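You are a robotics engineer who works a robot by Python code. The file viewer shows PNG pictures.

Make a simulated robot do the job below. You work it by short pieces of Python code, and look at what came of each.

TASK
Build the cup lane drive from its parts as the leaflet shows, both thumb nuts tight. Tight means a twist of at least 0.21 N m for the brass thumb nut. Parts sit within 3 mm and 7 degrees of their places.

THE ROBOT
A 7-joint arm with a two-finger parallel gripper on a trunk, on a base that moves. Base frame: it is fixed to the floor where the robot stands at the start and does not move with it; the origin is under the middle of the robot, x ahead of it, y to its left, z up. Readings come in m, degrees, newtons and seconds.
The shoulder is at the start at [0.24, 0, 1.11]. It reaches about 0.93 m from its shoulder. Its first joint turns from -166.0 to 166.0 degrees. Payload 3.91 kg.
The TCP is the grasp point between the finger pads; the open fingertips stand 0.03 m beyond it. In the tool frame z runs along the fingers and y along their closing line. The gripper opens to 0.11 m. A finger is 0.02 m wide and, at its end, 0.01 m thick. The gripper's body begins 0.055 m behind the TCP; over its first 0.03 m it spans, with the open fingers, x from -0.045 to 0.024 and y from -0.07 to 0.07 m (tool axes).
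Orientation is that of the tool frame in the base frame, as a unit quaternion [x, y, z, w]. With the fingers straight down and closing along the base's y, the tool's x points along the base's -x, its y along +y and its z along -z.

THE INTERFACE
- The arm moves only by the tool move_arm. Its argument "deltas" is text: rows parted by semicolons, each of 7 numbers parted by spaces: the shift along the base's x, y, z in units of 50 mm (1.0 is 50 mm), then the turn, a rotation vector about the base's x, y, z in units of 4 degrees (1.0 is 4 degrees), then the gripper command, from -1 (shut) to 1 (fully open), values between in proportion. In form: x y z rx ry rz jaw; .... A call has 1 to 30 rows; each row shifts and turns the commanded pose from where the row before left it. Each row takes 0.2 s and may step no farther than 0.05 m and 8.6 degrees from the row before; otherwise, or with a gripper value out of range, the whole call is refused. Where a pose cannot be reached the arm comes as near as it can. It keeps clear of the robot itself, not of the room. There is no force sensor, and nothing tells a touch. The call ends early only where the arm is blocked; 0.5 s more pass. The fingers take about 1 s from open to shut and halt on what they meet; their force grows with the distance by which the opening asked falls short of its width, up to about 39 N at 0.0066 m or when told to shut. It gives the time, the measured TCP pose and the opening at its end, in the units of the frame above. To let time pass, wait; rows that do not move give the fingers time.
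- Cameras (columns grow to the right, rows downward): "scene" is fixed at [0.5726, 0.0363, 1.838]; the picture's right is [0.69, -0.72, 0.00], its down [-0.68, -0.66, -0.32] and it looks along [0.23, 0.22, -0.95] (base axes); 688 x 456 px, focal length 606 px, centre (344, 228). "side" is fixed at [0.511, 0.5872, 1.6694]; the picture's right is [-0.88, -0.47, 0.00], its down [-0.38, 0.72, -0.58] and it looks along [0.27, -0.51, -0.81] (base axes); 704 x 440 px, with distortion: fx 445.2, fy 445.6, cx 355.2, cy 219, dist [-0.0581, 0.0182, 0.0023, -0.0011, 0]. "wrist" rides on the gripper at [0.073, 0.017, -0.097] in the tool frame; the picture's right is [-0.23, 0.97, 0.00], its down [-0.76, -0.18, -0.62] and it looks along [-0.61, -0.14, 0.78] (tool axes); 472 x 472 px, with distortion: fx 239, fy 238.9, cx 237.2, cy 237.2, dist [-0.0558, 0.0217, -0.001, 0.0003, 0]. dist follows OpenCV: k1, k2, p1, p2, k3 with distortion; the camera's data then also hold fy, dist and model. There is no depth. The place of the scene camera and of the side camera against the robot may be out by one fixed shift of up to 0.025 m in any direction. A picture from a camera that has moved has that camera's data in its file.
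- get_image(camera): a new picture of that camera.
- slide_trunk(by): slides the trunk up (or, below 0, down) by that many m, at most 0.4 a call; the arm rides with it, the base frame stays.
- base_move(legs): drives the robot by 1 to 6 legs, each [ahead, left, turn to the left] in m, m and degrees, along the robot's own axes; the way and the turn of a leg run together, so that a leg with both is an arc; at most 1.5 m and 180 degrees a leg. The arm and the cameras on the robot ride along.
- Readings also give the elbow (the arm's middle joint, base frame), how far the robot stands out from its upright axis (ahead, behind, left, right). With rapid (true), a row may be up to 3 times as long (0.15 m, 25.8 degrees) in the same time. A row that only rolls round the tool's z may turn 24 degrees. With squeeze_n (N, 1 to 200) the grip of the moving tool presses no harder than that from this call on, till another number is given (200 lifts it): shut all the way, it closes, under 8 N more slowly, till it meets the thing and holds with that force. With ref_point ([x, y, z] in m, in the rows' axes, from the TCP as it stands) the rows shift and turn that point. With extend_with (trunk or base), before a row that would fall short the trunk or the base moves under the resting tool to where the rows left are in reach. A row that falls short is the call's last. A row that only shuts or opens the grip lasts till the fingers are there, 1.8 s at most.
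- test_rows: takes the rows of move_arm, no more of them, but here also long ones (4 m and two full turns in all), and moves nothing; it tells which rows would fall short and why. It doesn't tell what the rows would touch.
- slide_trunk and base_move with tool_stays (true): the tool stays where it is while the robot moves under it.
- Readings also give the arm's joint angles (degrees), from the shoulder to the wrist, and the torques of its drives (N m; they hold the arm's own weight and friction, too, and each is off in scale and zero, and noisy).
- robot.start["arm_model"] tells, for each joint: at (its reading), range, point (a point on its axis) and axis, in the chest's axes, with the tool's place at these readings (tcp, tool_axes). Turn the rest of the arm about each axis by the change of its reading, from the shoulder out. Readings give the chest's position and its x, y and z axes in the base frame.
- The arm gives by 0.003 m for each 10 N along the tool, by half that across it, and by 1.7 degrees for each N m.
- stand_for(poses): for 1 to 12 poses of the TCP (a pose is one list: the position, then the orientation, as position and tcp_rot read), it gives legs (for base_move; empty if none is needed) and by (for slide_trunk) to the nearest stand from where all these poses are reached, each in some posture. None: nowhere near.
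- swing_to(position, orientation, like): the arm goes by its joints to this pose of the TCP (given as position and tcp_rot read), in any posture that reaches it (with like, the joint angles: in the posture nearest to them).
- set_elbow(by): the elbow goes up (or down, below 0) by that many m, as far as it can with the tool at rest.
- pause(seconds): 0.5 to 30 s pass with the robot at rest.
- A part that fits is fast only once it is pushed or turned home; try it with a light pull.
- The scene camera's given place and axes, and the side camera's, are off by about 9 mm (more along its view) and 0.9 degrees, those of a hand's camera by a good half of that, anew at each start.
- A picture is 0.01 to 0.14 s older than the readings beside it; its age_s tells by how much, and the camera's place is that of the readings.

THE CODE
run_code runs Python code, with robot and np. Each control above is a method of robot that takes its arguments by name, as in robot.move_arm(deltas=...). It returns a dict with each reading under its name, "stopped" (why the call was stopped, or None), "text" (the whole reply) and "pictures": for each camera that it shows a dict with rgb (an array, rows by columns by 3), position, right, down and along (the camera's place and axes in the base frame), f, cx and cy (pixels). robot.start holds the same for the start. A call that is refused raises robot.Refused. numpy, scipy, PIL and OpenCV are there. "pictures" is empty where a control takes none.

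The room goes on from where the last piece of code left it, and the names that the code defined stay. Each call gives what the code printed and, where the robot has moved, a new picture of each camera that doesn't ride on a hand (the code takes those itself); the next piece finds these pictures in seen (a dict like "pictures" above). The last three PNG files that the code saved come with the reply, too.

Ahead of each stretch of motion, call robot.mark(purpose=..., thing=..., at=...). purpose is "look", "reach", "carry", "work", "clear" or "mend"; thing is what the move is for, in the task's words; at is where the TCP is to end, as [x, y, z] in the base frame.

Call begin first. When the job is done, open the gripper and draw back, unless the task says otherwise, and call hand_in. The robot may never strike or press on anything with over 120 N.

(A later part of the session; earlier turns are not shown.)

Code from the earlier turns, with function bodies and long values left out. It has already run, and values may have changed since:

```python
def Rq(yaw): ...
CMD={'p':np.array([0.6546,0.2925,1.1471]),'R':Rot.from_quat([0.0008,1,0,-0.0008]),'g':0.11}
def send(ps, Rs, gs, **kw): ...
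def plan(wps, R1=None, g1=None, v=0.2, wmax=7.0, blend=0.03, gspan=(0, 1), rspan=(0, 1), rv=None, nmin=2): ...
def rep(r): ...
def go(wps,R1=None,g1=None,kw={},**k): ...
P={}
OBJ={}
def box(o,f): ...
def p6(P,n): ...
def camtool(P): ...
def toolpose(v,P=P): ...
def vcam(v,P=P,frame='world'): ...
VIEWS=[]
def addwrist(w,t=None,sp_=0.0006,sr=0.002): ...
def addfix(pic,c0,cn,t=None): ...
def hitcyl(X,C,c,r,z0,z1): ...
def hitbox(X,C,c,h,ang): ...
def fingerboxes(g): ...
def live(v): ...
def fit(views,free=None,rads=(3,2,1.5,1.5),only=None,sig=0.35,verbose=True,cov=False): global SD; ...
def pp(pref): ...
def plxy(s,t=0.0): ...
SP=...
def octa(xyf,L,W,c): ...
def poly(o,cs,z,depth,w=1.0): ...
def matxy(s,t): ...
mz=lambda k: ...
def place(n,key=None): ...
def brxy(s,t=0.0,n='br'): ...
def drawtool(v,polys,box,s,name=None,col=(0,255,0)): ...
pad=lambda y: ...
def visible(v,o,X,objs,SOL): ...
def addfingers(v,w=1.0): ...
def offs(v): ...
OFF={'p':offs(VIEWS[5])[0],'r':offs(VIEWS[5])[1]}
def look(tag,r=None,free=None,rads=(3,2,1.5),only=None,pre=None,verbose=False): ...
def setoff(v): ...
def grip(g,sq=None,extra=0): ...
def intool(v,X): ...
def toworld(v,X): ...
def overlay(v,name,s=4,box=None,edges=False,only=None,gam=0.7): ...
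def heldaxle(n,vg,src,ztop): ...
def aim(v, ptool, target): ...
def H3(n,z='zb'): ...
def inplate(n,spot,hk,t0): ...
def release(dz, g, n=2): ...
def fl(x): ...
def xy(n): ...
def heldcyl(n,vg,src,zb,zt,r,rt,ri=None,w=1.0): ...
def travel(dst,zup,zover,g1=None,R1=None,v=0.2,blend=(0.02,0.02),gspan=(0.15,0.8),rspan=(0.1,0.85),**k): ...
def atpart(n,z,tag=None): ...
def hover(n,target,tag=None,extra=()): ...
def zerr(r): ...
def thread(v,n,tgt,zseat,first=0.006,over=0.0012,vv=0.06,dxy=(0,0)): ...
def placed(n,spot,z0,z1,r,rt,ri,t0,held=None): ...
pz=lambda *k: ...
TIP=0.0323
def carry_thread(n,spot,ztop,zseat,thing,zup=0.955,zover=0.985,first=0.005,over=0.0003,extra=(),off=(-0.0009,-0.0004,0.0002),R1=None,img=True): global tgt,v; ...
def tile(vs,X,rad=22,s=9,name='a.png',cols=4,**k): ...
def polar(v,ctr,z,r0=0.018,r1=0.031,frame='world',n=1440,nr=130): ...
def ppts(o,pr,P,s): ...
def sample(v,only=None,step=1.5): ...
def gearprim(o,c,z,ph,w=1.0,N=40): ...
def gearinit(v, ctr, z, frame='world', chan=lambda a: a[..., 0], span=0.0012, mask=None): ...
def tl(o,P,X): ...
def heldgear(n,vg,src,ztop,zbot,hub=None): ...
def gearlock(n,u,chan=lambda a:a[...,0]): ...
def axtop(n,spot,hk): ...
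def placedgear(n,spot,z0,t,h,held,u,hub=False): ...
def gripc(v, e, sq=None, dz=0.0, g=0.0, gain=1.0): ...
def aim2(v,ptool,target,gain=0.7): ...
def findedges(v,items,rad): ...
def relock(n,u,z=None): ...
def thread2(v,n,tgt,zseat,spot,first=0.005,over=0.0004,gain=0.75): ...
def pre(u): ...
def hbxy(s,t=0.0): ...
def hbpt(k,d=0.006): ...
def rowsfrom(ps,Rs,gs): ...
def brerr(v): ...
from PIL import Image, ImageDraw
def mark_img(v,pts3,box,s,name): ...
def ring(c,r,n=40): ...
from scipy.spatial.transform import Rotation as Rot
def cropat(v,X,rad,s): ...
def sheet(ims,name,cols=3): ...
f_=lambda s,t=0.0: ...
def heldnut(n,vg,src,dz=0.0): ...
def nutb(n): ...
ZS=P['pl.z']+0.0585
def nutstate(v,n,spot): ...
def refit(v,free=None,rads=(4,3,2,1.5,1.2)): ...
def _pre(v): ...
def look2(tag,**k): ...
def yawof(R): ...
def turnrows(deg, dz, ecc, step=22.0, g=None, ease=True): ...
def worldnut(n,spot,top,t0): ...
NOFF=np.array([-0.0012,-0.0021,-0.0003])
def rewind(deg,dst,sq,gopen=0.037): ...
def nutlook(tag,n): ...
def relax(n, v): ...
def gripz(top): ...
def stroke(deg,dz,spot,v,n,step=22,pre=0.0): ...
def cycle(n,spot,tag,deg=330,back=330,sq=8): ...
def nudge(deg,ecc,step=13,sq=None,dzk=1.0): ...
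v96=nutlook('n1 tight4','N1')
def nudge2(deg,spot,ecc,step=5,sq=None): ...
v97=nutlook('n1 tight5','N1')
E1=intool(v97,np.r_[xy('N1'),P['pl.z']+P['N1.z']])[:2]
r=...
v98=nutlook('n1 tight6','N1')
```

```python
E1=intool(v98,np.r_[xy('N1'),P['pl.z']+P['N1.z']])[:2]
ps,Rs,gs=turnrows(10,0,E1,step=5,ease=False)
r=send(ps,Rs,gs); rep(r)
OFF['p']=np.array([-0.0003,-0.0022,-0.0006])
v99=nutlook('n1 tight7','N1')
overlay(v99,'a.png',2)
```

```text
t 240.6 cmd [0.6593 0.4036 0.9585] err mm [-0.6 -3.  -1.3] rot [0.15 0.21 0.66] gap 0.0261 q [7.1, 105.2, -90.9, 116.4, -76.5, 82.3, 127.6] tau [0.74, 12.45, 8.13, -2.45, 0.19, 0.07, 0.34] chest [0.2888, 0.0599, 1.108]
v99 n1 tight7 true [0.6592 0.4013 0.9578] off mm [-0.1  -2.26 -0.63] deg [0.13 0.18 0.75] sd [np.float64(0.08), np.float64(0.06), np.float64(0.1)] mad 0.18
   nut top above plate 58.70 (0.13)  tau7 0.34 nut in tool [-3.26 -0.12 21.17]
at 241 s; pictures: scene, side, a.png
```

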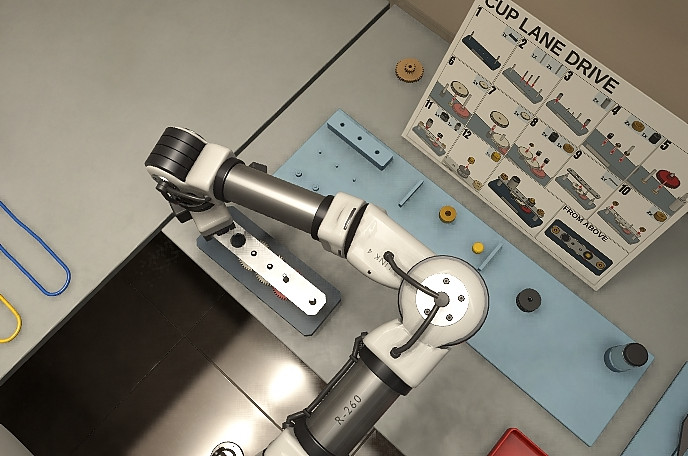

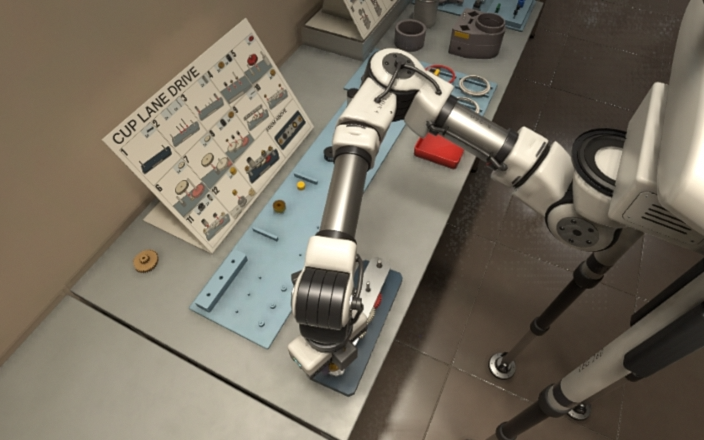

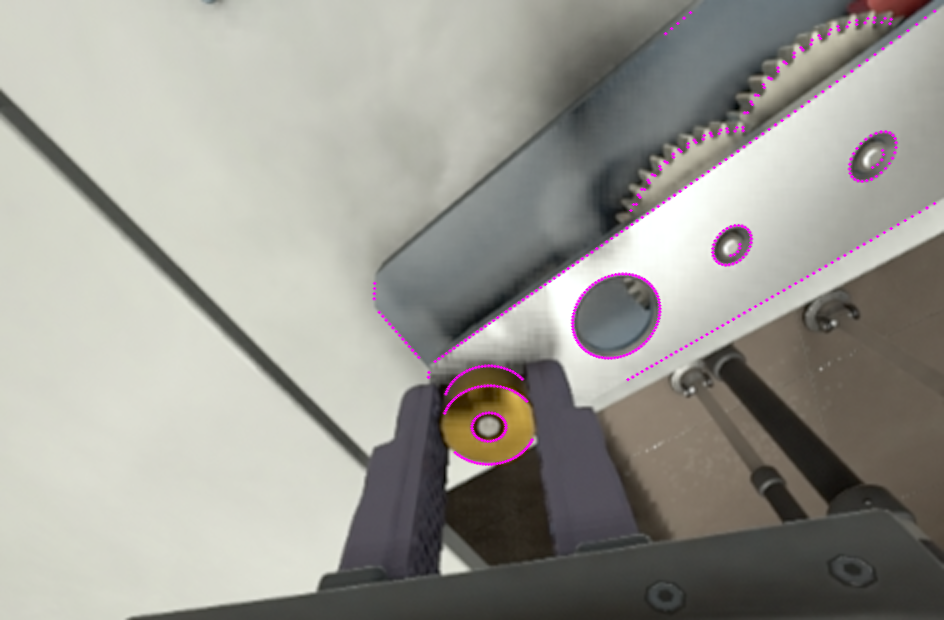

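```python
robot.mark(purpose='clear',thing='brass thumb nut',at=fl(CMD['p']+[0,0,0.03]))
r=release(0,0.044); rep(r)
OFF['p']=np.array([-0.0012,-0.0020,-0.0006])
dst=np.r_[xy('nut2'),P['mat.z']+0.0062+TIP]
robot.mark(purpose='reach',thing='brass thumb nut',at=fl(dst))
c=CMD['p'].copy(); d=dst-OFF['p']
y0=yawof(CMD['R']); y0=y0-360 if y0>100 else y0
print(y0)
rv=np.radians([0,0,25-y0])
ps,Rs,gs=plan([[c[0],c[1],0.995],[d[0],d[1],0.955],d],None,0.044,v=0.15,wmax=19,blend=[0.02,0.025],rspan=(0.07,0.82),rv=rv)
t=robot.test_rows(deltas=rowsfrom(ps,Rs,gs)); print(len(ps),t['text'])
print(np.c_[np.round(ps,3),[round(yawof(R)) for R in Rs]])
```

```text
t 241.3 cmd [0.6593 0.4036 0.9585] err mm [-1.5 -1.7 -1. ] rot [ 0.02  0.11 -0.04] gap 0.0441 q [7.1, 105.3, -90.9, 116.4, -76.5, 82.2, 128.1] tau [0.27, 13.18, 8.56, -2.43, 0.07, 0.0, -0.01] chest [0.2888, 0.06, 1.108]
-199.99999320810699
22 every row is in reach
[[   0.659    0.404    0.961  160.   ]
 [   0.659    0.404    0.968  160.   ]
 [   0.66     0.403    0.981  160.   ]
 [   0.667    0.396    0.993  165.   ]
 [   0.684    0.381    0.991 -180.   ]
 [   0.703    0.364    0.989 -162.   ]
 [   0.723    0.346    0.986 -144.   ]
 [   0.743    0.327    0.983 -126.   ]
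 [   0.763    0.309    0.98  -107.   ]
 [   0.783    0.291    0.977  -89.   ]
 [   0.803    0.273    0.974  -71.   ]
 [   0.823    0.255    0.971  -53.   ]
 [   0.843    0.237    0.969  -35.   ]
 [   0.863    0.219    0.966  -16.   ]
 [   0.883    0.201    0.963    2.   ]
 [   0.903    0.183    0.96    20.   ]
 [   0.923    0.165    0.957   25.   ]
 [   0.936    0.153    0.944   25.   ]
 [   0.938    0.152    0.927   25.   ]
 [   0.938    0.152    0.915   25.   ]
 [   0.938    0.152    0.908   25.   ]
 [   0.938    0.152    0.905   25.   ]]
at 241 s; pictures: scene, side
```

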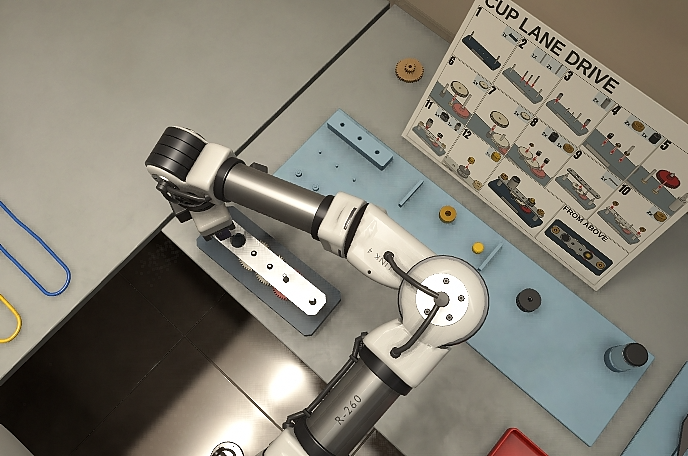

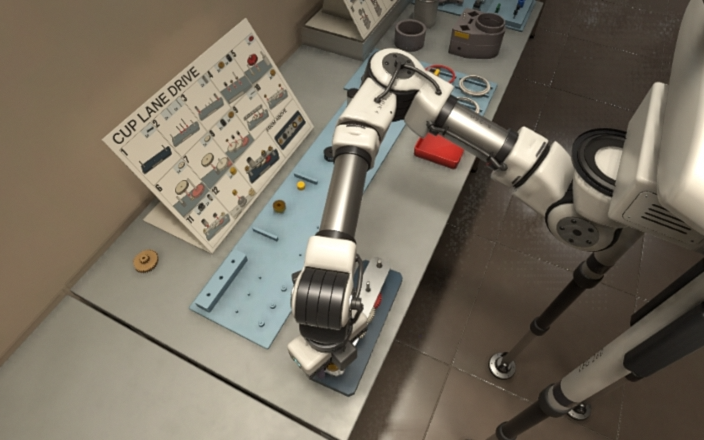

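```python
try:
    r=send(ps,Rs,gs)
except robot.Refused as ex:
    print('refused',ex)
    r=None
if r:
    rep(r)
    v100=look2('nut2 down',free=lambda k:k in('nut2.x','nut2.y'))
    e=intool(v100,np.r_[xy('nut2'),P['mat.z']+0.0166]); print(e*1e3)
    overlay(v100,'a.png',2)
```

```text
refused row 5 steps farther than a row can; nothing moved
at 241 s; pictures: scene, side
```

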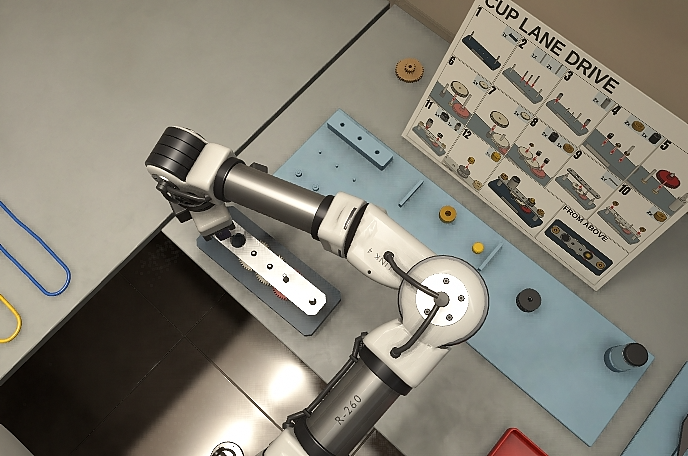

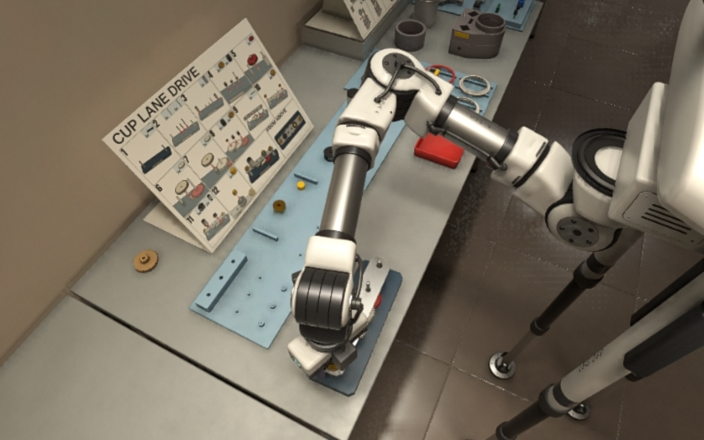

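```python
rv=np.radians([0,0,-35-y0])
ps,Rs,gs=plan([[c[0],c[1],0.995],[d[0],d[1],0.955],d],None,0.044,v=0.15,wmax=8.4,blend=[0.02,0.025],rspan=(0.05,0.92),rv=rv)
t=robot.test_rows(deltas=rowsfrom(ps[:30],Rs[:30],gs[:30])); print(len(ps),t['text'])
mx=max(np.degrees((b*a.inv()).magnitude()) for a,b in zip(Rs[:-1],Rs[1:])); print(mx)
print(np.c_[np.round(ps,3),[round(yawof(R)) for R in Rs]][[0,1,2,3,4,5,6,7,-8,-7,-6,-5,-4,-3,-2,-1]])
```

```text
31 every row is in reach
8.15721138094711
[[   0.659    0.404    0.96   160.   ]
 [   0.659    0.404    0.963  160.   ]
 [   0.659    0.404    0.97   160.   ]
 [   0.659    0.404    0.978  160.   ]
 [   0.662    0.401    0.989  164.   ]
 [   0.671    0.393    0.993  169.   ]
 [   0.683    0.382    0.992  176.   ]
 [   0.697    0.37     0.99  -176.   ]
 [   0.924    0.164    0.957  -46.   ]
 [   0.934    0.155    0.949  -39.   ]
 [   0.937    0.152    0.936  -35.   ]
 [   0.938    0.152    0.925  -35.   ]
 [   0.938    0.152    0.916  -35.   ]
 [   0.938    0.152    0.91   -35.   ]
 [   0.938    0.152    0.906  -35.   ]
 [   0.938    0.152    0.905  -35.   ]]
at 241 s; pictures: scene, side
```

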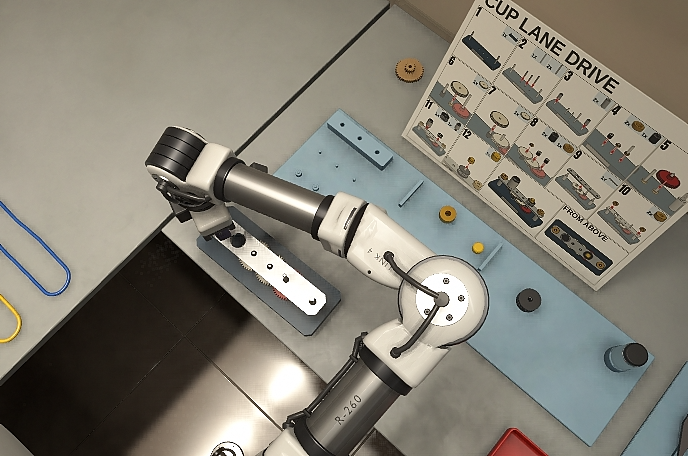

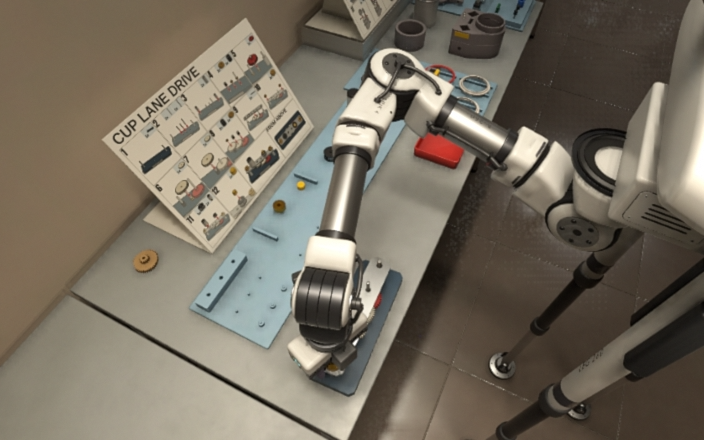

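```python
r=send(ps[1:],Rs[1:],gs[1:]); rep(r)
v100=look2('nut2 down',free=lambda k:k in('nut2.x','nut2.y'))
e=intool(v100,np.r_[xy('nut2'),P['mat.z']+0.0166]); print(e*1e3)
overlay(v100,'a.png',2)
```

```text
t 247.6 cmd [0.9378 0.1515 0.9051] err mm [ 0.2 -1.8 -0.6] rot [ 0.03  0.11 -0.17] gap 0.0441 q [35.9, 87.9, -88.1, 90.8, -92.0, 92.0, -90.2] tau [0.42, 16.03, 9.28, -0.32, 0.01, -0.07, -0.06] chest [0.2894, 0.0597, 1.1112]
v100 nut2 down true [0.9369 0.1497 0.9051] off mm [-0.91 -1.79  0.03] deg [ 0.03  0.17 -0.13] sd [np.float64(0.25), np.float64(0.52), np.float64(0.29)] mad 0.51
[ 0.407   0.2141 22.5279]
at 248 s; pictures: scene, side, a.png
```

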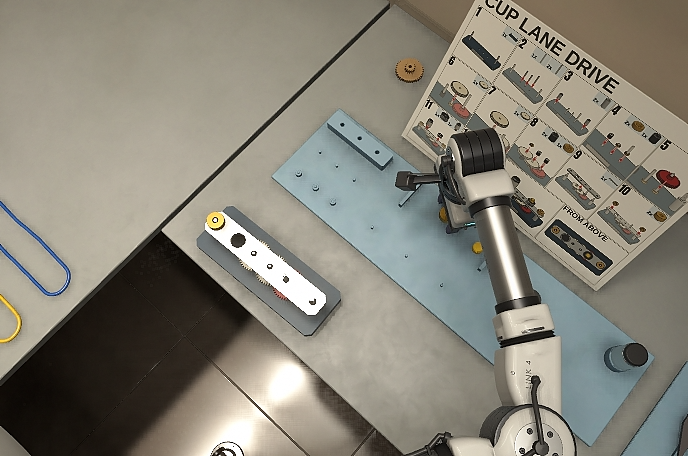

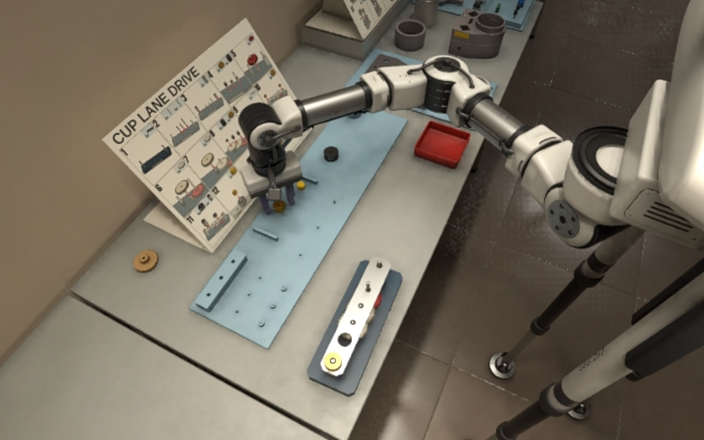

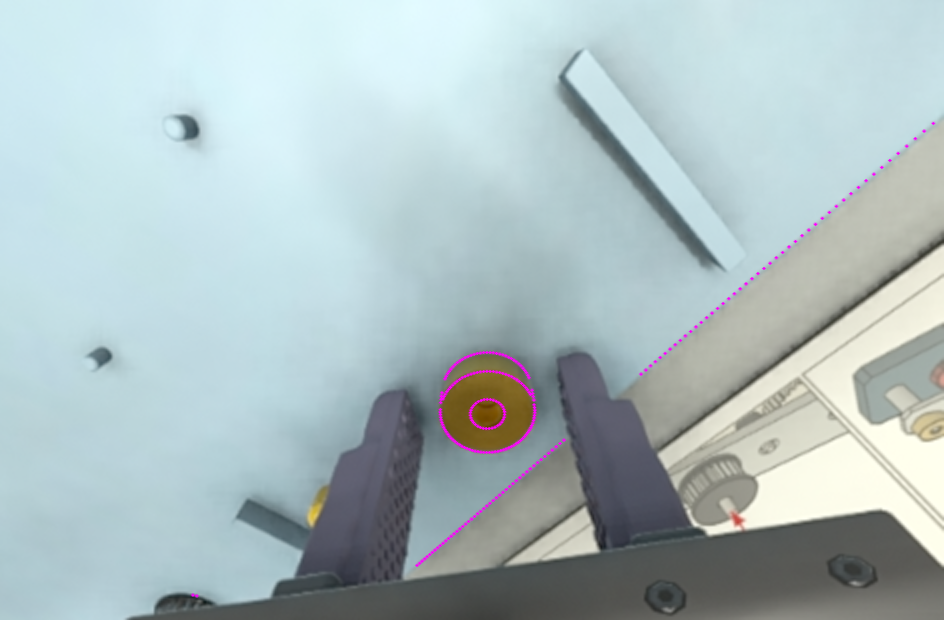

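```python
r=grip(0.0,20)
heldnut('Hn2',v100,'nut2',0.0)
OFF['p']=np.array([-0.0012,-0.0022,-0.0003])
Rt=Rq(80)
tgt=np.r_[SP['s2'](P),ZS+0.003]
dst=tgt-Rt.apply(nutb('Hn2'))
robot.mark(purpose='carry',thing='brass thumb nut',at=fl(dst))
c=CMD['p'].copy(); d=dst-OFF['p']
ps,Rs,gs=plan([[c[0],c[1],0.96],[d[0],d[1],0.998],d],Rt,0.0,v=0.18,wmax=8.4,blend=[0.025,0.012],rspan=(0.1,0.96))
t=robot.test_rows(deltas=rowsfrom(ps,Rs,gs)); print(len(ps),t['text'])
if 'every row' in t['text'] and 0.024<r['finger_gap']<0.029:
    r=send(ps,Rs,gs); rep(r)
    v101=look2('n2 hover',free=lambda k:k.startswith('Hn2.'))
    pp('Hn2'); nutstate(v101,'Hn2','s2')
    overlay(v101,'a.png',2)
```

```text
t 249.0 cmd [0.9378 0.1515 0.9051] err mm [ 0.3 -1.9 -0.7] rot [ 0.03  0.11 -0.17] gap 0.0261 q [35.9, 87.9, -88.1, 90.8, -92.0, 92.0, -90.2] tau [0.38, 16.37, 9.31, -0.27, 0.04, -0.02, -0.05] chest [0.2894, 0.0597, 1.1112]
22 every row is in reach
t 253.8 cmd [0.6723 0.206  0.9789] err mm [-1.1 -2.3 -0.1] rot [ 0.1   0.24 -0.07] gap 0.0261 q [41.6, 92.3, -76.4, 137.5, -78.2, 97.3, -163.1] tau [0.0, 10.88, 7.38, -1.5, 0.01, -0.04, -0.01] chest [0.2887, 0.06, 1.1069]
v101 n2 hover true [0.6717 0.2034 0.9784] off mm [-0.56 -2.63 -0.52] deg [ 0.06  0.22 -0.08] sd [np.float64(0.1), np.float64(0.16), np.float64(0.2)] mad 0.18
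Hn2.x=0.51(0.23)  Hn2.y=-0.08(0.07)  Hn2.zt=22.42(0.37)  Hn2.tx=0.40(3.87)  Hn2.ty=-0.08(1.99)
   nut bottom above plate 61.35  xy err [ 0.45 -0.49] give z -0.52
at 254 s; pictures: scene, side, a.png
```

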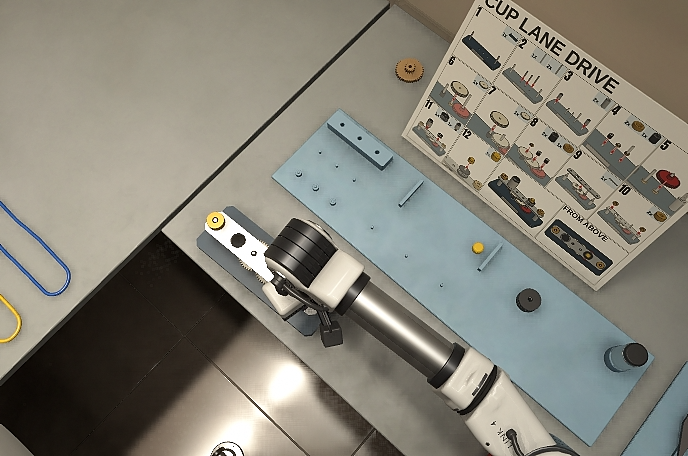

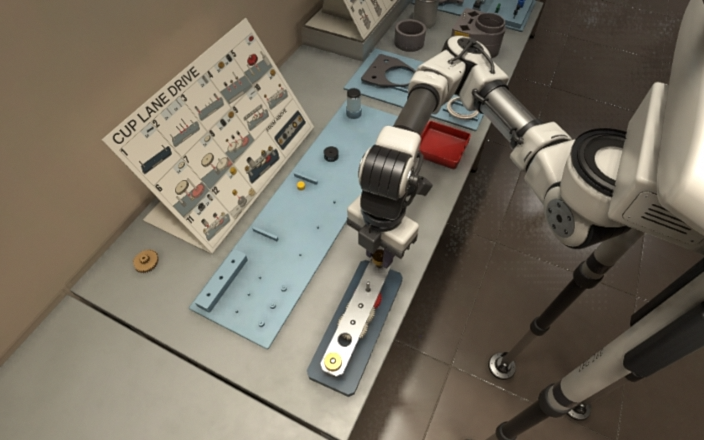

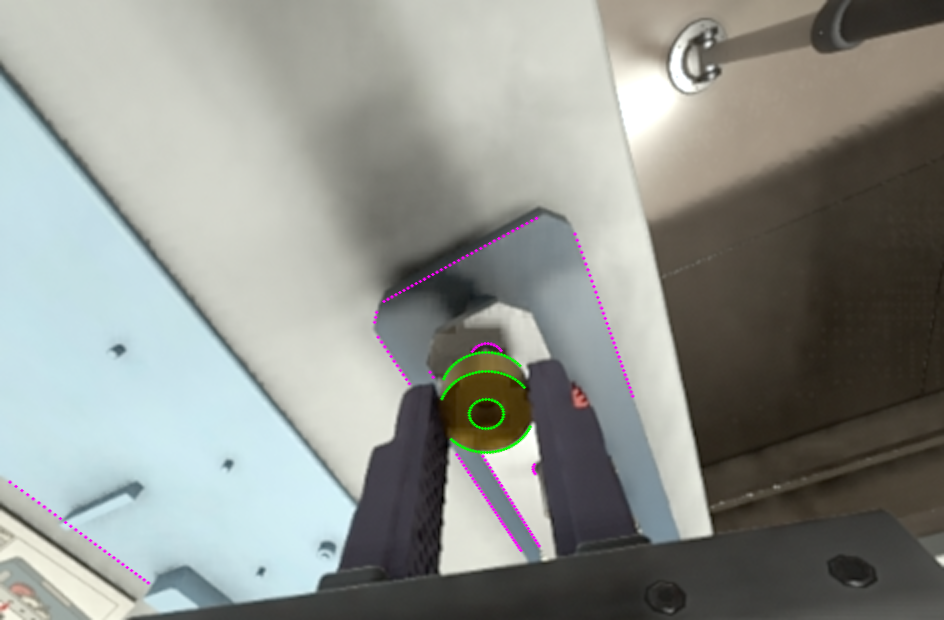

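```python
setoff(v101)
robot.mark(purpose='work',thing='brass thumb nut',at=fl(CMD['p']+[0,0,-0.02]))
p=CMD['p'].copy()
r=send([p+[-0.00035,0.0003,-d] for d in (0.001,0.003,0.0055,0.0075)],[CMD['R']]*4,[0.0]*4); rep(r)
v102=look2('n2 in',free=lambda k:k.startswith('Hn2.')); b,o_=nutstate(v102,'Hn2','s2')
if o_[2]<0.0008:
    s=SP['s2'](P); a=CMD['p']+np.r_[(s-b[:2])*0.6,(P['pl.z']+0.0452)-b[2]]
    r=go([a],v=0.02)
    v103=look2('n2 on thread',free=lambda k:k.startswith('Hn2.')); b,o_=nutstate(v103,'Hn2','s2'); pp('Hn2')
    overlay(v103,'a.png',2)
```

```text
t 254.8 cmd [0.6719 0.2063 0.9714] err mm [-0.3 -1.7 -0.1] rot [ 0.09  0.07 -0.07] gap 0.0261 q [41.6, 91.9, -77.5, 137.8, -79.3, 96.8, -163.1] tau [0.73, 10.83, 7.35, -1.44, -0.01, -0.06, -0.07] chest [0.2887, 0.06, 1.1069]
v102 n2 in true [0.6718 0.2036 0.9716] off mm [-0.16 -2.7   0.2 ] deg [ 0.03  0.2  -0.09] sd [np.float64(0.09), np.float64(0.12), np.float64(0.18)] mad 0.16
   nut bottom above plate 54.46  xy err [ 0.53 -0.21] give z 0.20
t 255.7 cmd [0.6716 0.2065 0.9621] err mm [-0.2 -2.5  1.9] rot [ 0.09  0.07 -0.07] gap 0.0261 q [41.7, 91.4, -78.7, 138.1, -80.6, 96.3, -163.0] tau [-0.1, 9.89, 4.95, -1.1, 0.24, 0.06, 0.02] chest [0.2885, 0.0601, 1.107]
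v103 n2 on thread true [0.6712 0.2038 0.9643] off mm [-0.39 -2.68  2.15] deg [ 0.05  0.17 -0.06] sd [np.float64(0.08), np.float64(0.11), np.float64(0.16)] mad 0.18
   nut bottom above plate 46.97  xy err [0.08 0.07] give z 2.15
Hn2.x=0.31(0.23)  Hn2.y=-0.14(0.08)  Hn2.zt=22.71(0.38)  Hn2.tx=1.15(3.86)  Hn2.ty=0.03(1.99)
at 256 s; pictures: scene, side, a.png
```

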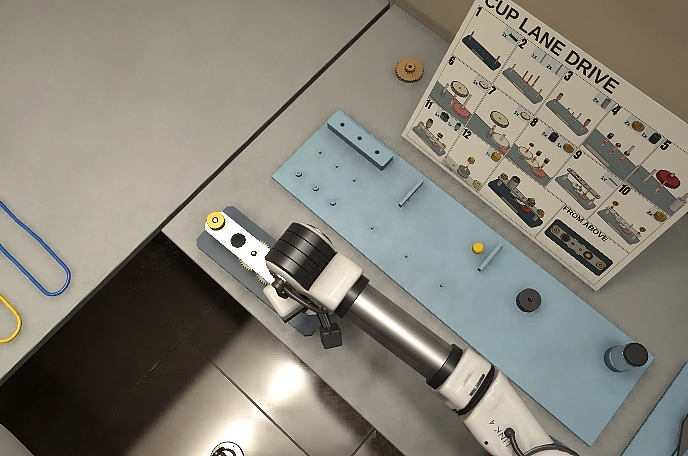

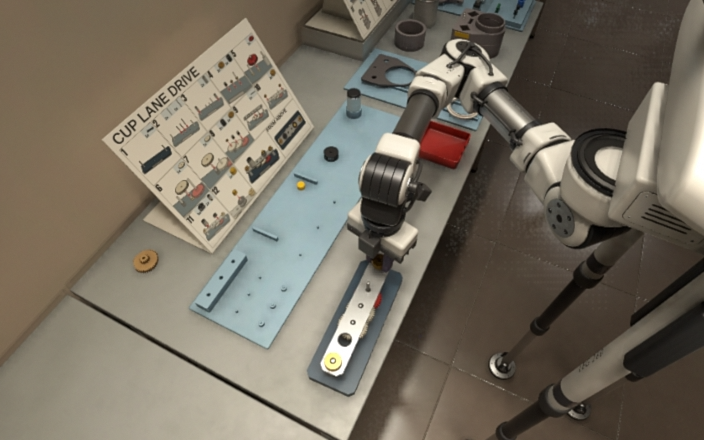

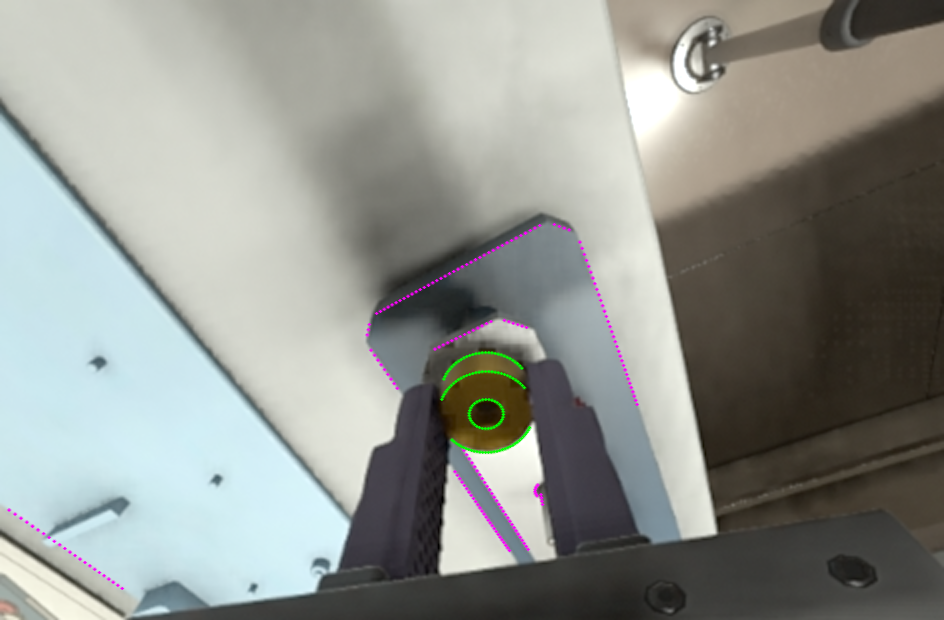

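```python
ecc=(P['Hn2.x'],P['Hn2.y'])
ps,Rs,gs=turnrows(332,-0.0004,ecc,step=22)
t=robot.test_rows(deltas=rowsfrom(ps,Rs,gs)); print(len(ps),t['text'])
if 'every row' in t['text']:
    r=send(ps,Rs,gs); rep(r)
    OFF['p']=np.array([-0.0008,-0.0023,0.001])
    v104=look2('n2 turn1',free=lambda k:k.startswith('Hn2.')); nutstate(v104,'Hn2','s2'); pp('Hn2')
    overlay(v104,'a.png',2)
```

```text
17 every row is in reach
t 259.6 cmd [0.6714 0.2064 0.9617] err mm [ 0.2 -2.2  1.4] rot [ 0.23  0.12 -0.18] gap 0.0261 q [44.4, 110.3, -86.0, 138.2, -73.2, 77.3, 164.9] tau [0.22, 10.12, 5.9, -2.06, 0.09, -0.07, -0.03] chest [0.2885, 0.0604, 1.1082]
v104 n2 turn1 true [0.6708 0.2037 0.9631] off mm [-0.68 -2.68  1.31] deg [ 0.15  0.08 -0.29] sd [np.float64(0.14), np.float64(0.12), np.float64(0.18)] mad 0.2
   nut bottom above plate 45.75  xy err [-0.2   0.19] give z 1.31
Hn2.x=0.25(0.24)  Hn2.y=-0.10(0.08)  Hn2.zt=22.69(0.39)  Hn2.tx=1.06(3.89)  Hn2.ty=0.00(1.99)
at 260 s; pictures: scene, side, a.png
```

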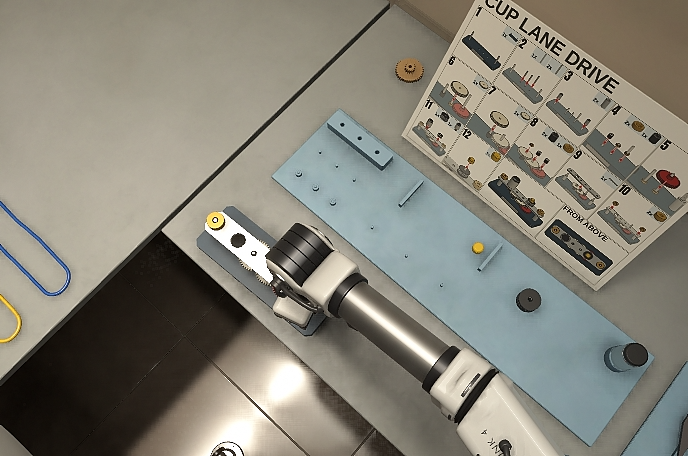

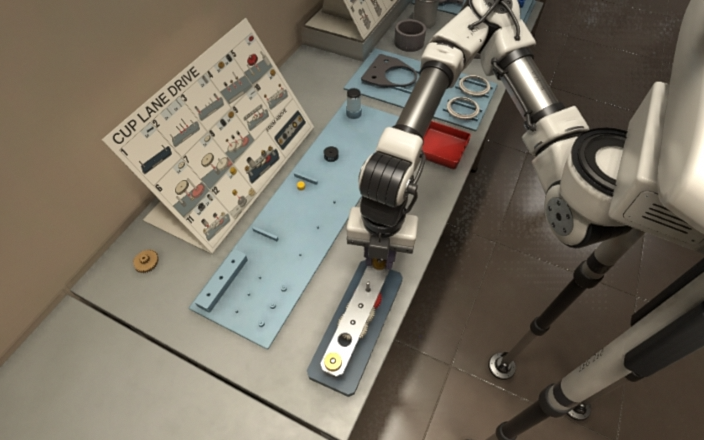

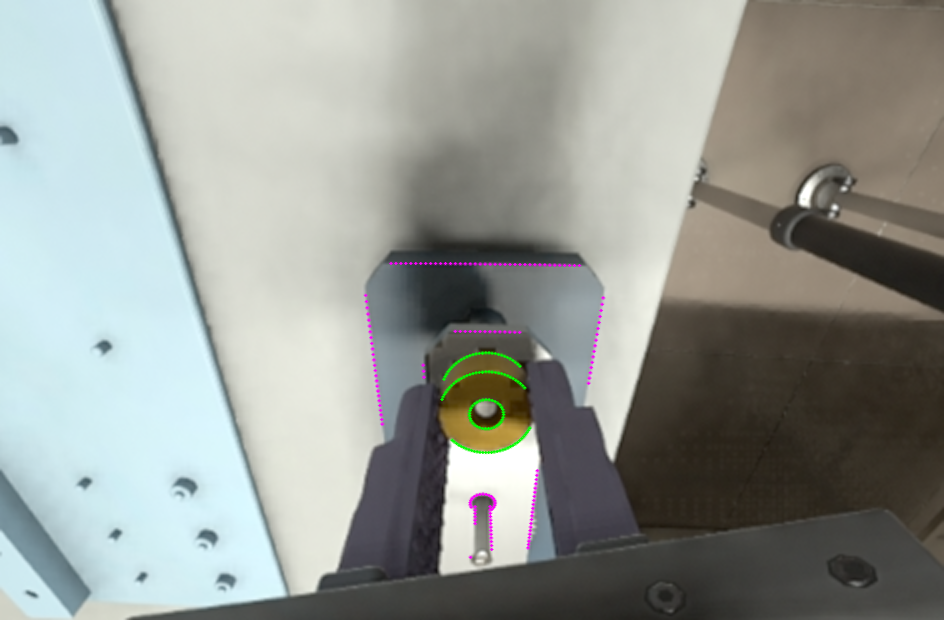

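```python
OBJ['Hn2']['t1']=v104['t']
worldnut('N2','s2',0.0624,v104['t'])
NOFF=np.array([-0.0006,-0.0025,-0.0003])
for i in (2,3,4):
    u=cycle('N2','s2','n2 %d'%i,deg=332,back=332,sq=16)
    if u is None or u['w']['tau'][6]>0.12 or P['N2.z']<0.0593: break
overlay(u,'a.png',2)
```

```text
t 264.7 cmd [0.6717 0.2059 0.9625] err mm [-0.1 -2.  -0.6] rot [0.18 0.15 0.02] gap 0.027 q [41.5, 88.7, -78.4, 138.3, -82.0, 98.4, -162.9] tau [0.48, 10.92, 7.21, -1.28, 0.07, -0.06, -0.02] chest [0.2889, 0.0599, 1.1099]
v105 n2 2 regrip true [0.671  0.2028 0.9624] off mm [-0.69 -3.14 -0.06] deg [ 0.13  0.26 -0.  ] sd [np.float64(0.06), np.float64(0.1), np.float64(0.16)] mad 0.2
   nut top above plate 62.59 (0.17)  tau7 -0.02 nut in tool [-0.62 -0.09 21.85]
t 268.6 cmd [0.6718 0.2053 0.961 ] err mm [-0.1 -3.4 -0.4] rot [ 0.39  0.14 -0.43] gap 0.0264 q [44.8, 110.7, -86.0, 138.5, -73.2, 76.8, 164.8] tau [1.93, 10.73, 5.98, -2.04, 0.13, 0.92, -0.01] chest [0.2893, 0.0594, 1.1064]
v106 n2 2 stroke true [0.6712 0.2023 0.9611] off mm [-0.61 -2.97  0.06] deg [ 0.38 -0.05 -0.38] sd [np.float64(0.07), np.float64(0.14), np.float64(0.19)] mad 0.26
   nut top above plate 61.45 (0.22)  tau7 -0.01 nut in tool [-0.93 -0.17 21.66]
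t 273.9 cmd [0.6717 0.2059 0.9615] err mm [-0.6 -2.   0.1] rot [ 0.18  0.15 -0.07] gap 0.0272 q [41.8, 87.6, -81.5, 138.8, -85.0, 97.2, -162.9] tau [0.39, 11.05, 7.26, -0.95, 0.01, -0.01, -0.06] chest [0.2891, 0.0591, 1.1274]
v107 n2 3 regrip true [0.6711 0.203  0.9614] off mm [-0.64 -2.88 -0.17] deg [ 0.08  0.27 -0.09] sd [np.float64(0.06), np.float64(0.1), np.float64(0.16)] mad 0.19
   nut top above plate 61.50 (0.16)  tau7 -0.06 nut in tool [-0.37 -0.08 21.88]
t 277.7 cmd [0.6717 0.2055 0.9601] err mm [-0.9 -2.6 -0.4] rot [-0.03  0.16 -0.34] gap 0.0259 q [43.4, 107.5, -89.2, 138.9, -77.6, 77.4, 166.3] tau [0.35, 10.67, 6.8, -2.02, 0.18, 0.08, -0.05] chest [0.2891, 0.0591, 1.1279]
v108 n2 3 stroke true [0.6712 0.2024 0.96  ] off mm [-0.48 -3.18 -0.07] deg [ 0.06  0.06 -0.24] sd [np.float64(0.07), np.float64(0.11), np.float64(0.18)] mad 0.22
   nut top above plate 60.03 (0.16)  tau7 -0.05 nut in tool [-1.03 -0.19 21.99]
t 282.8 cmd [0.6717 0.2059 0.9601] err mm [-1.  -3.  -0.3] rot [ 0.25  0.06 -0.14] gap 0.027 q [42.0, 88.2, -81.5, 138.9, -84.8, 96.7, -162.9] tau [0.41, 11.05, 7.33, -1.21, 0.06, 0.02, -0.06] chest [0.2894, 0.0588, 1.1237]
v109 n2 4 regrip true [0.6709 0.2026 0.9603] off mm [-0.81 -3.26  0.18] deg [ 0.18  0.04 -0.07] sd [np.float64(0.06), np.float64(0.09), np.float64(0.16)] mad 0.16
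   nut top above plate 60.31 (0.16)  tau7 -0.06 nut in tool [-0.72 -0.1  22.  ]
t 286.6 cmd [0.6718 0.2052 0.9586] err mm [ 0.2 -2.2 -0.2] rot [ 0.55  0.17 -0.34] gap 0.0263 q [43.5, 105.9, -90.1, 139.1, -79.3, 77.6, 166.7] tau [1.74, 11.39, 6.1, -2.28, 0.02, 0.87, -0.04] chest [0.2888, 0.0597, 1.1328]
v110 n2 4 stroke true [0.6714 0.2019 0.9582] off mm [-0.45 -3.27 -0.43] deg [ 0.49  0.15 -0.32] sd [np.float64(0.07), np.float64(0.11), np.float64(0.17)] mad 0.26
   nut top above plate 58.97 (0.15)  tau7 -0.04 nut in tool [-1.31 -0.18 21.29]
at 287 s; pictures: scene, side, a.png
```

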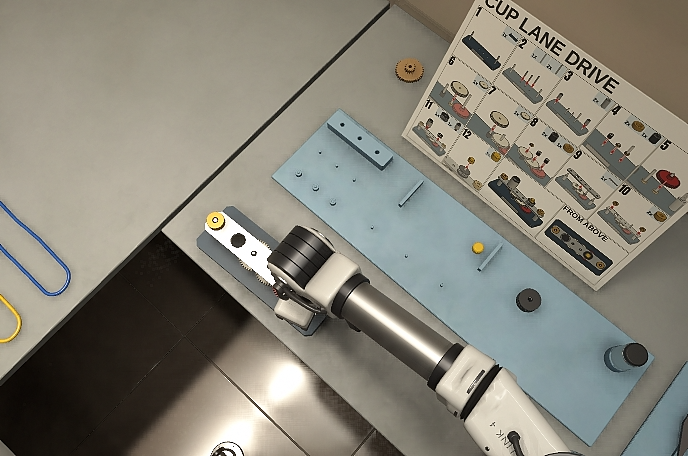

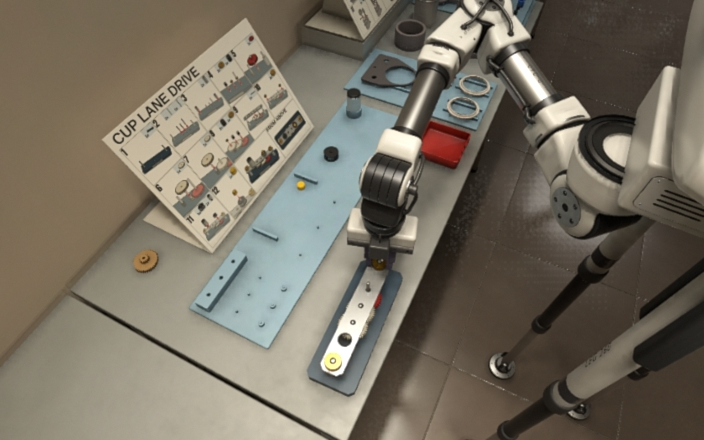

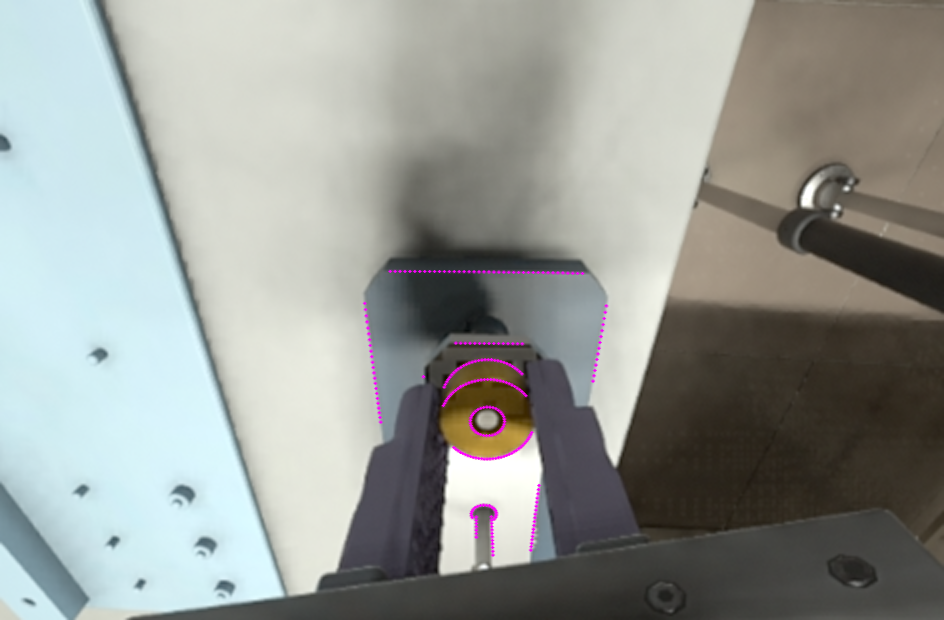

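```python
NOFF=np.array([-0.0006,-0.0030,-0.0003])
dst=np.r_[SP['s2'](P),gripz(P['N2.z'])]-NOFF
r=rewind(320,dst,200); OFF['p']=NOFF.copy()
v=nutlook('n2 5 regrip','N2')
r=stroke(160,-0.0004,'s2',v,'N2',pre=0.0)
P['N2.z']-=0.0004
v112=nutlook('n2 5 stroke','N2')
E2=intool(v112,np.r_[xy('N2'),P['pl.z']+P['N2.z']])[:2]
tot=160
while tot<315 and not r['stopped']:
    t7=r['joint torques'][6]
    if t7>=0.31: break
    dg=float(np.clip((0.33-t7)/0.0024*0.6,10,45)); dg=min(dg,168-r['joint angles'][6])
    if dg<4: break
    r=nudge(dg,E2,step=12,dzk=0.5); tot+=dg
    if r['finger_gap']>0.0266 and tot>200: print('on a corner'); break
print('total',tot)
v113=nutlook('n2 tight','N2')
overlay(v113,'a.png',2)
```

```text
t 291.1 cmd [0.6717 0.2064 0.959 ] err mm [-0.4 -2.8  0.1] rot [ 0.16 -0.03  0.14] gap 0.0258 q [42.3, 89.8, -83.3, 139.0, -85.0, 94.3, -151.3] tau [0.48, 10.93, 7.33, -0.94, -0.01, -0.05, -0.01] chest [0.29, 0.0594, 1.1284]
v111 n2 5 regrip true [0.671  0.2031 0.9583] off mm [-0.74 -3.31 -0.76] deg [0.29 0.13 0.09] sd [np.float64(0.07), np.float64(0.08), np.float64(0.16)] mad 0.18
   nut top above plate 59.35 (0.16)  tau7 -0.01 nut in tool [-0.26 -0.1  20.95]
t 293.3 cmd [0.6718 0.2067 0.9586] err mm [-0.6 -3.3  0.1] rot [-0.33 -0.16  0.06] gap 0.0258 q [42.4, 95.7, -87.5, 139.1, -84.5, 87.6, 8.5] tau [0.03, 11.01, 7.64, -1.75, -0.32, -0.67, 0.05] chest [0.2883, 0.059, 1.1385]
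v112 n2 5 stroke true [0.6714 0.2041 0.958 ] off mm [-0.43 -2.59 -0.62] deg [-0.31 -0.03  0.21] sd [np.float64(0.05), np.float64(0.07), np.float64(0.1)] mad 0.21
   nut top above plate 58.43 (0.13)  tau7 0.05 nut in tool [-0.56 -0.26 21.62]
  +45 deg: tau7 0.16  lag 0.07  j7 53.1 gap 0.0258 [0.65, 11.8, 8.43, -2.94, -0.57, -0.09, 0.16]
  +42 deg: tau7 0.36  lag 0.42  j7 94.6 gap 0.0258 [1.52, 11.81, 7.69, -2.82, -0.17, 0.37, 0.36]
total 247.5
v113 n2 tight true [0.6716 0.2033 0.9576] off mm [-0.48 -2.58 -0.85] deg [0.02 0.37 0.57] sd [np.float64(0.08), np.float64(0.05), np.float64(0.12)] mad 0.23
   nut top above plate 58.52 (0.13)  tau7 0.36 nut in tool [-0.36 -0.13 21.15]
at 296 s; pictures: scene, side, a.png
```

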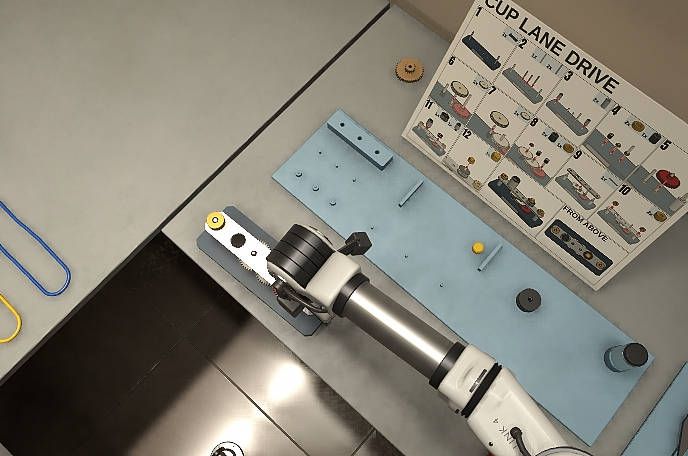

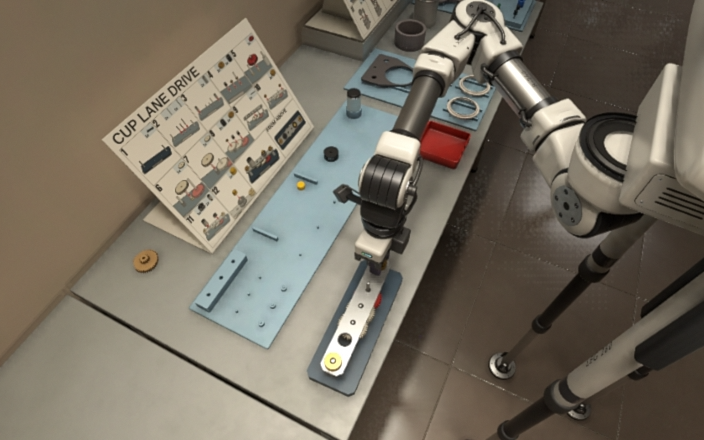

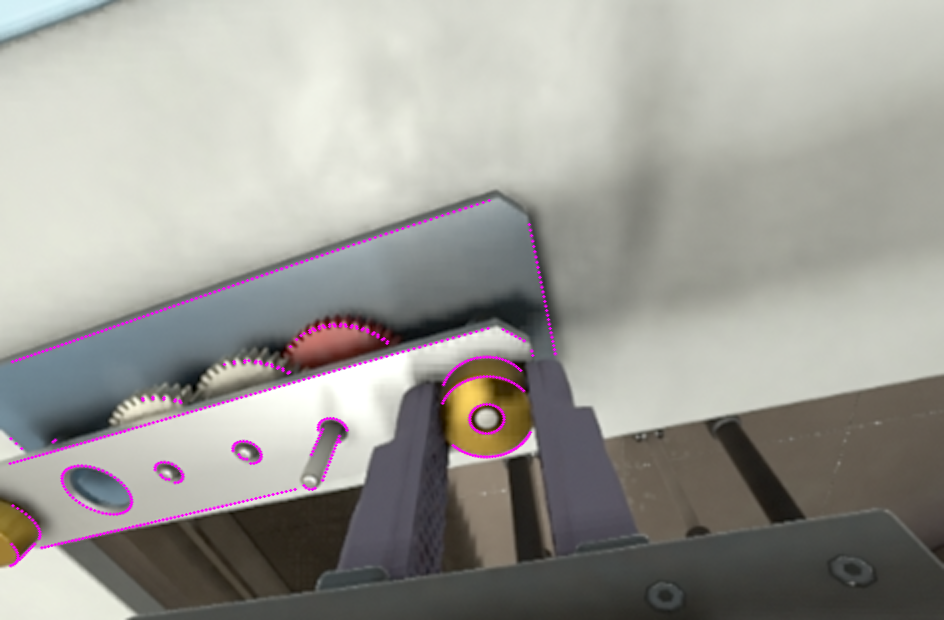

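```python
VV={v['n']:v for v in VIEWS}
print({k:round(P[k],4) for k in P if k.startswith('mot') or k.startswith('pul') or k.startswith('cap')})
M0=np.array([0.938,-0.199,0.90])
ims=[]
for n in ['v62','v63','v47','v48','v68','v69']:
    im,uv=cropat(VV[n],M0,90,2); print(n,uv); ims.append(im)
sheet(ims,'a.png')
sd=seen['side']['rgb']; sc=seen['scene']['rgb']
a=Image.fromarray(sc).crop((590,320,670,400)).resize((560,560),Image.BICUBIC)
b=Image.fromarray(sd).crop((323,75,383,135)).resize((560,560),Image.BICUBIC)
sheet([a,b],'b.png',2)
overlay(VV['v62'],'c.png',2)
```

```text
{'cap.z': np.float64(0.0119), 'cap.r': np.float64(0.0089), 'pul.h': np.float64(0.0171), 'pul.r': np.float64(0.018), 'cap.x': np.float64(0.928), 'cap.y': np.float64(0.0753), 'pul.x': np.float64(0.9151), 'pul.y': np.float64(-0.04), 'motor.x': np.float64(0.9379), 'motor.y': np.float64(-0.1987), 'mot.z': np.float64(0.0689), 'mot.r': np.float64(0.0176), 'cap.rt': 0.0075, 'pul.ri': np.float64(0.0033)}
v62 [296.8382 255.9973]
v63 [301.1521 271.7086]
v47 [290.8375 296.7401]
v48 [294.8491 315.9129]
v68 [385.0048 320.4906]
v69 [389.2651 331.2991]
at 296 s; pictures: a.png, b.png, c.png
```

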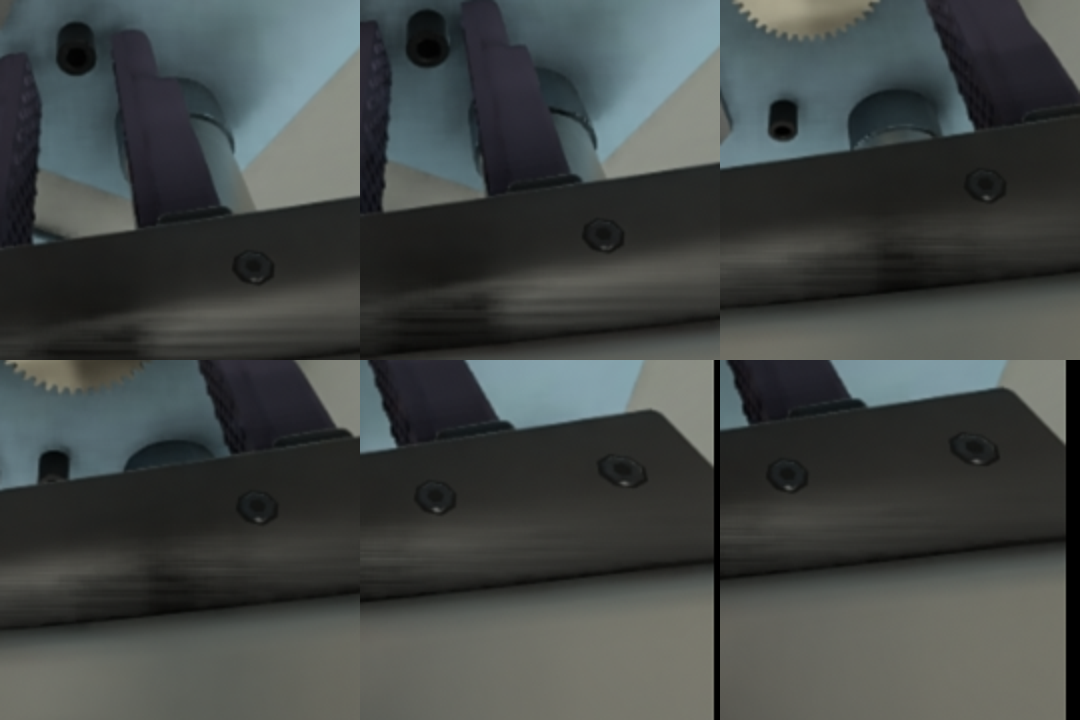

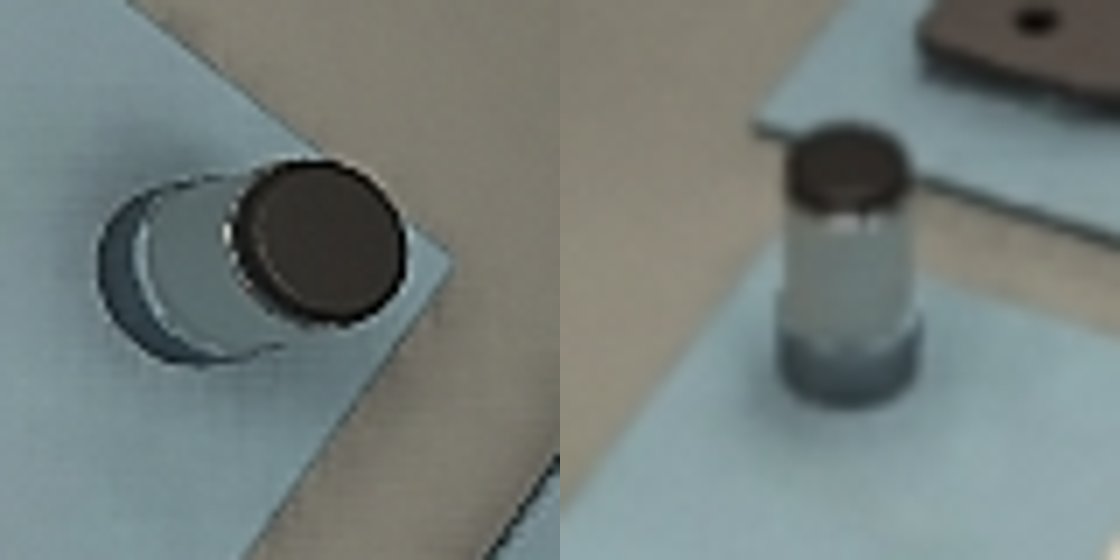

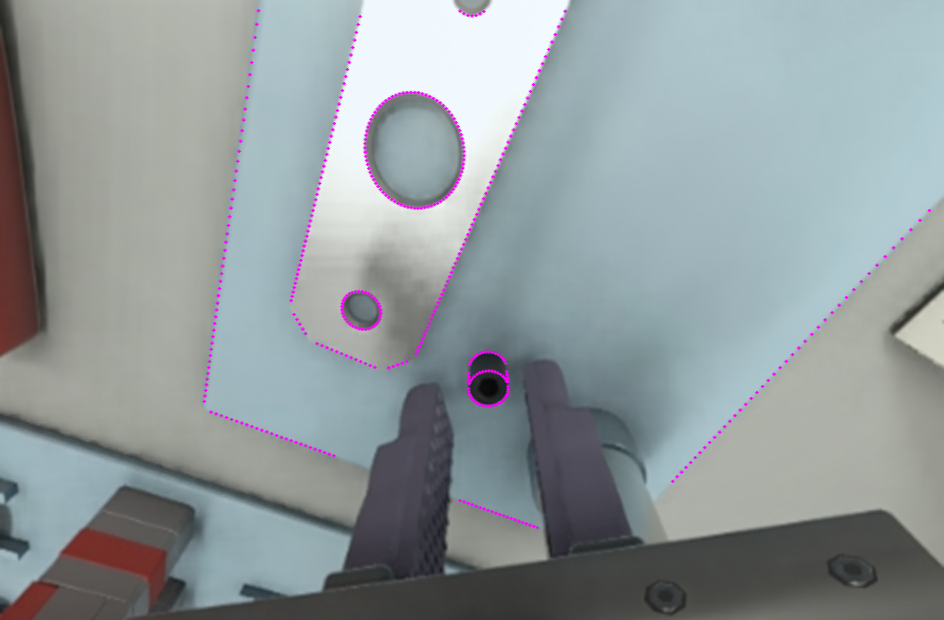

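```python
ims=[]
for n in ['v5','v6','v17','v26','v33','v40','v53','v57','v100']:
    im=Image.fromarray(VV[n]['rgb'].astype(np.uint8)).crop((0,0,472,320)); ImageDraw.Draw(im).text((5,5),n,fill='red'); ims.append(im)
sheet(ims,'a.png')
```

```text
at 296 s; pictures: a.png
```

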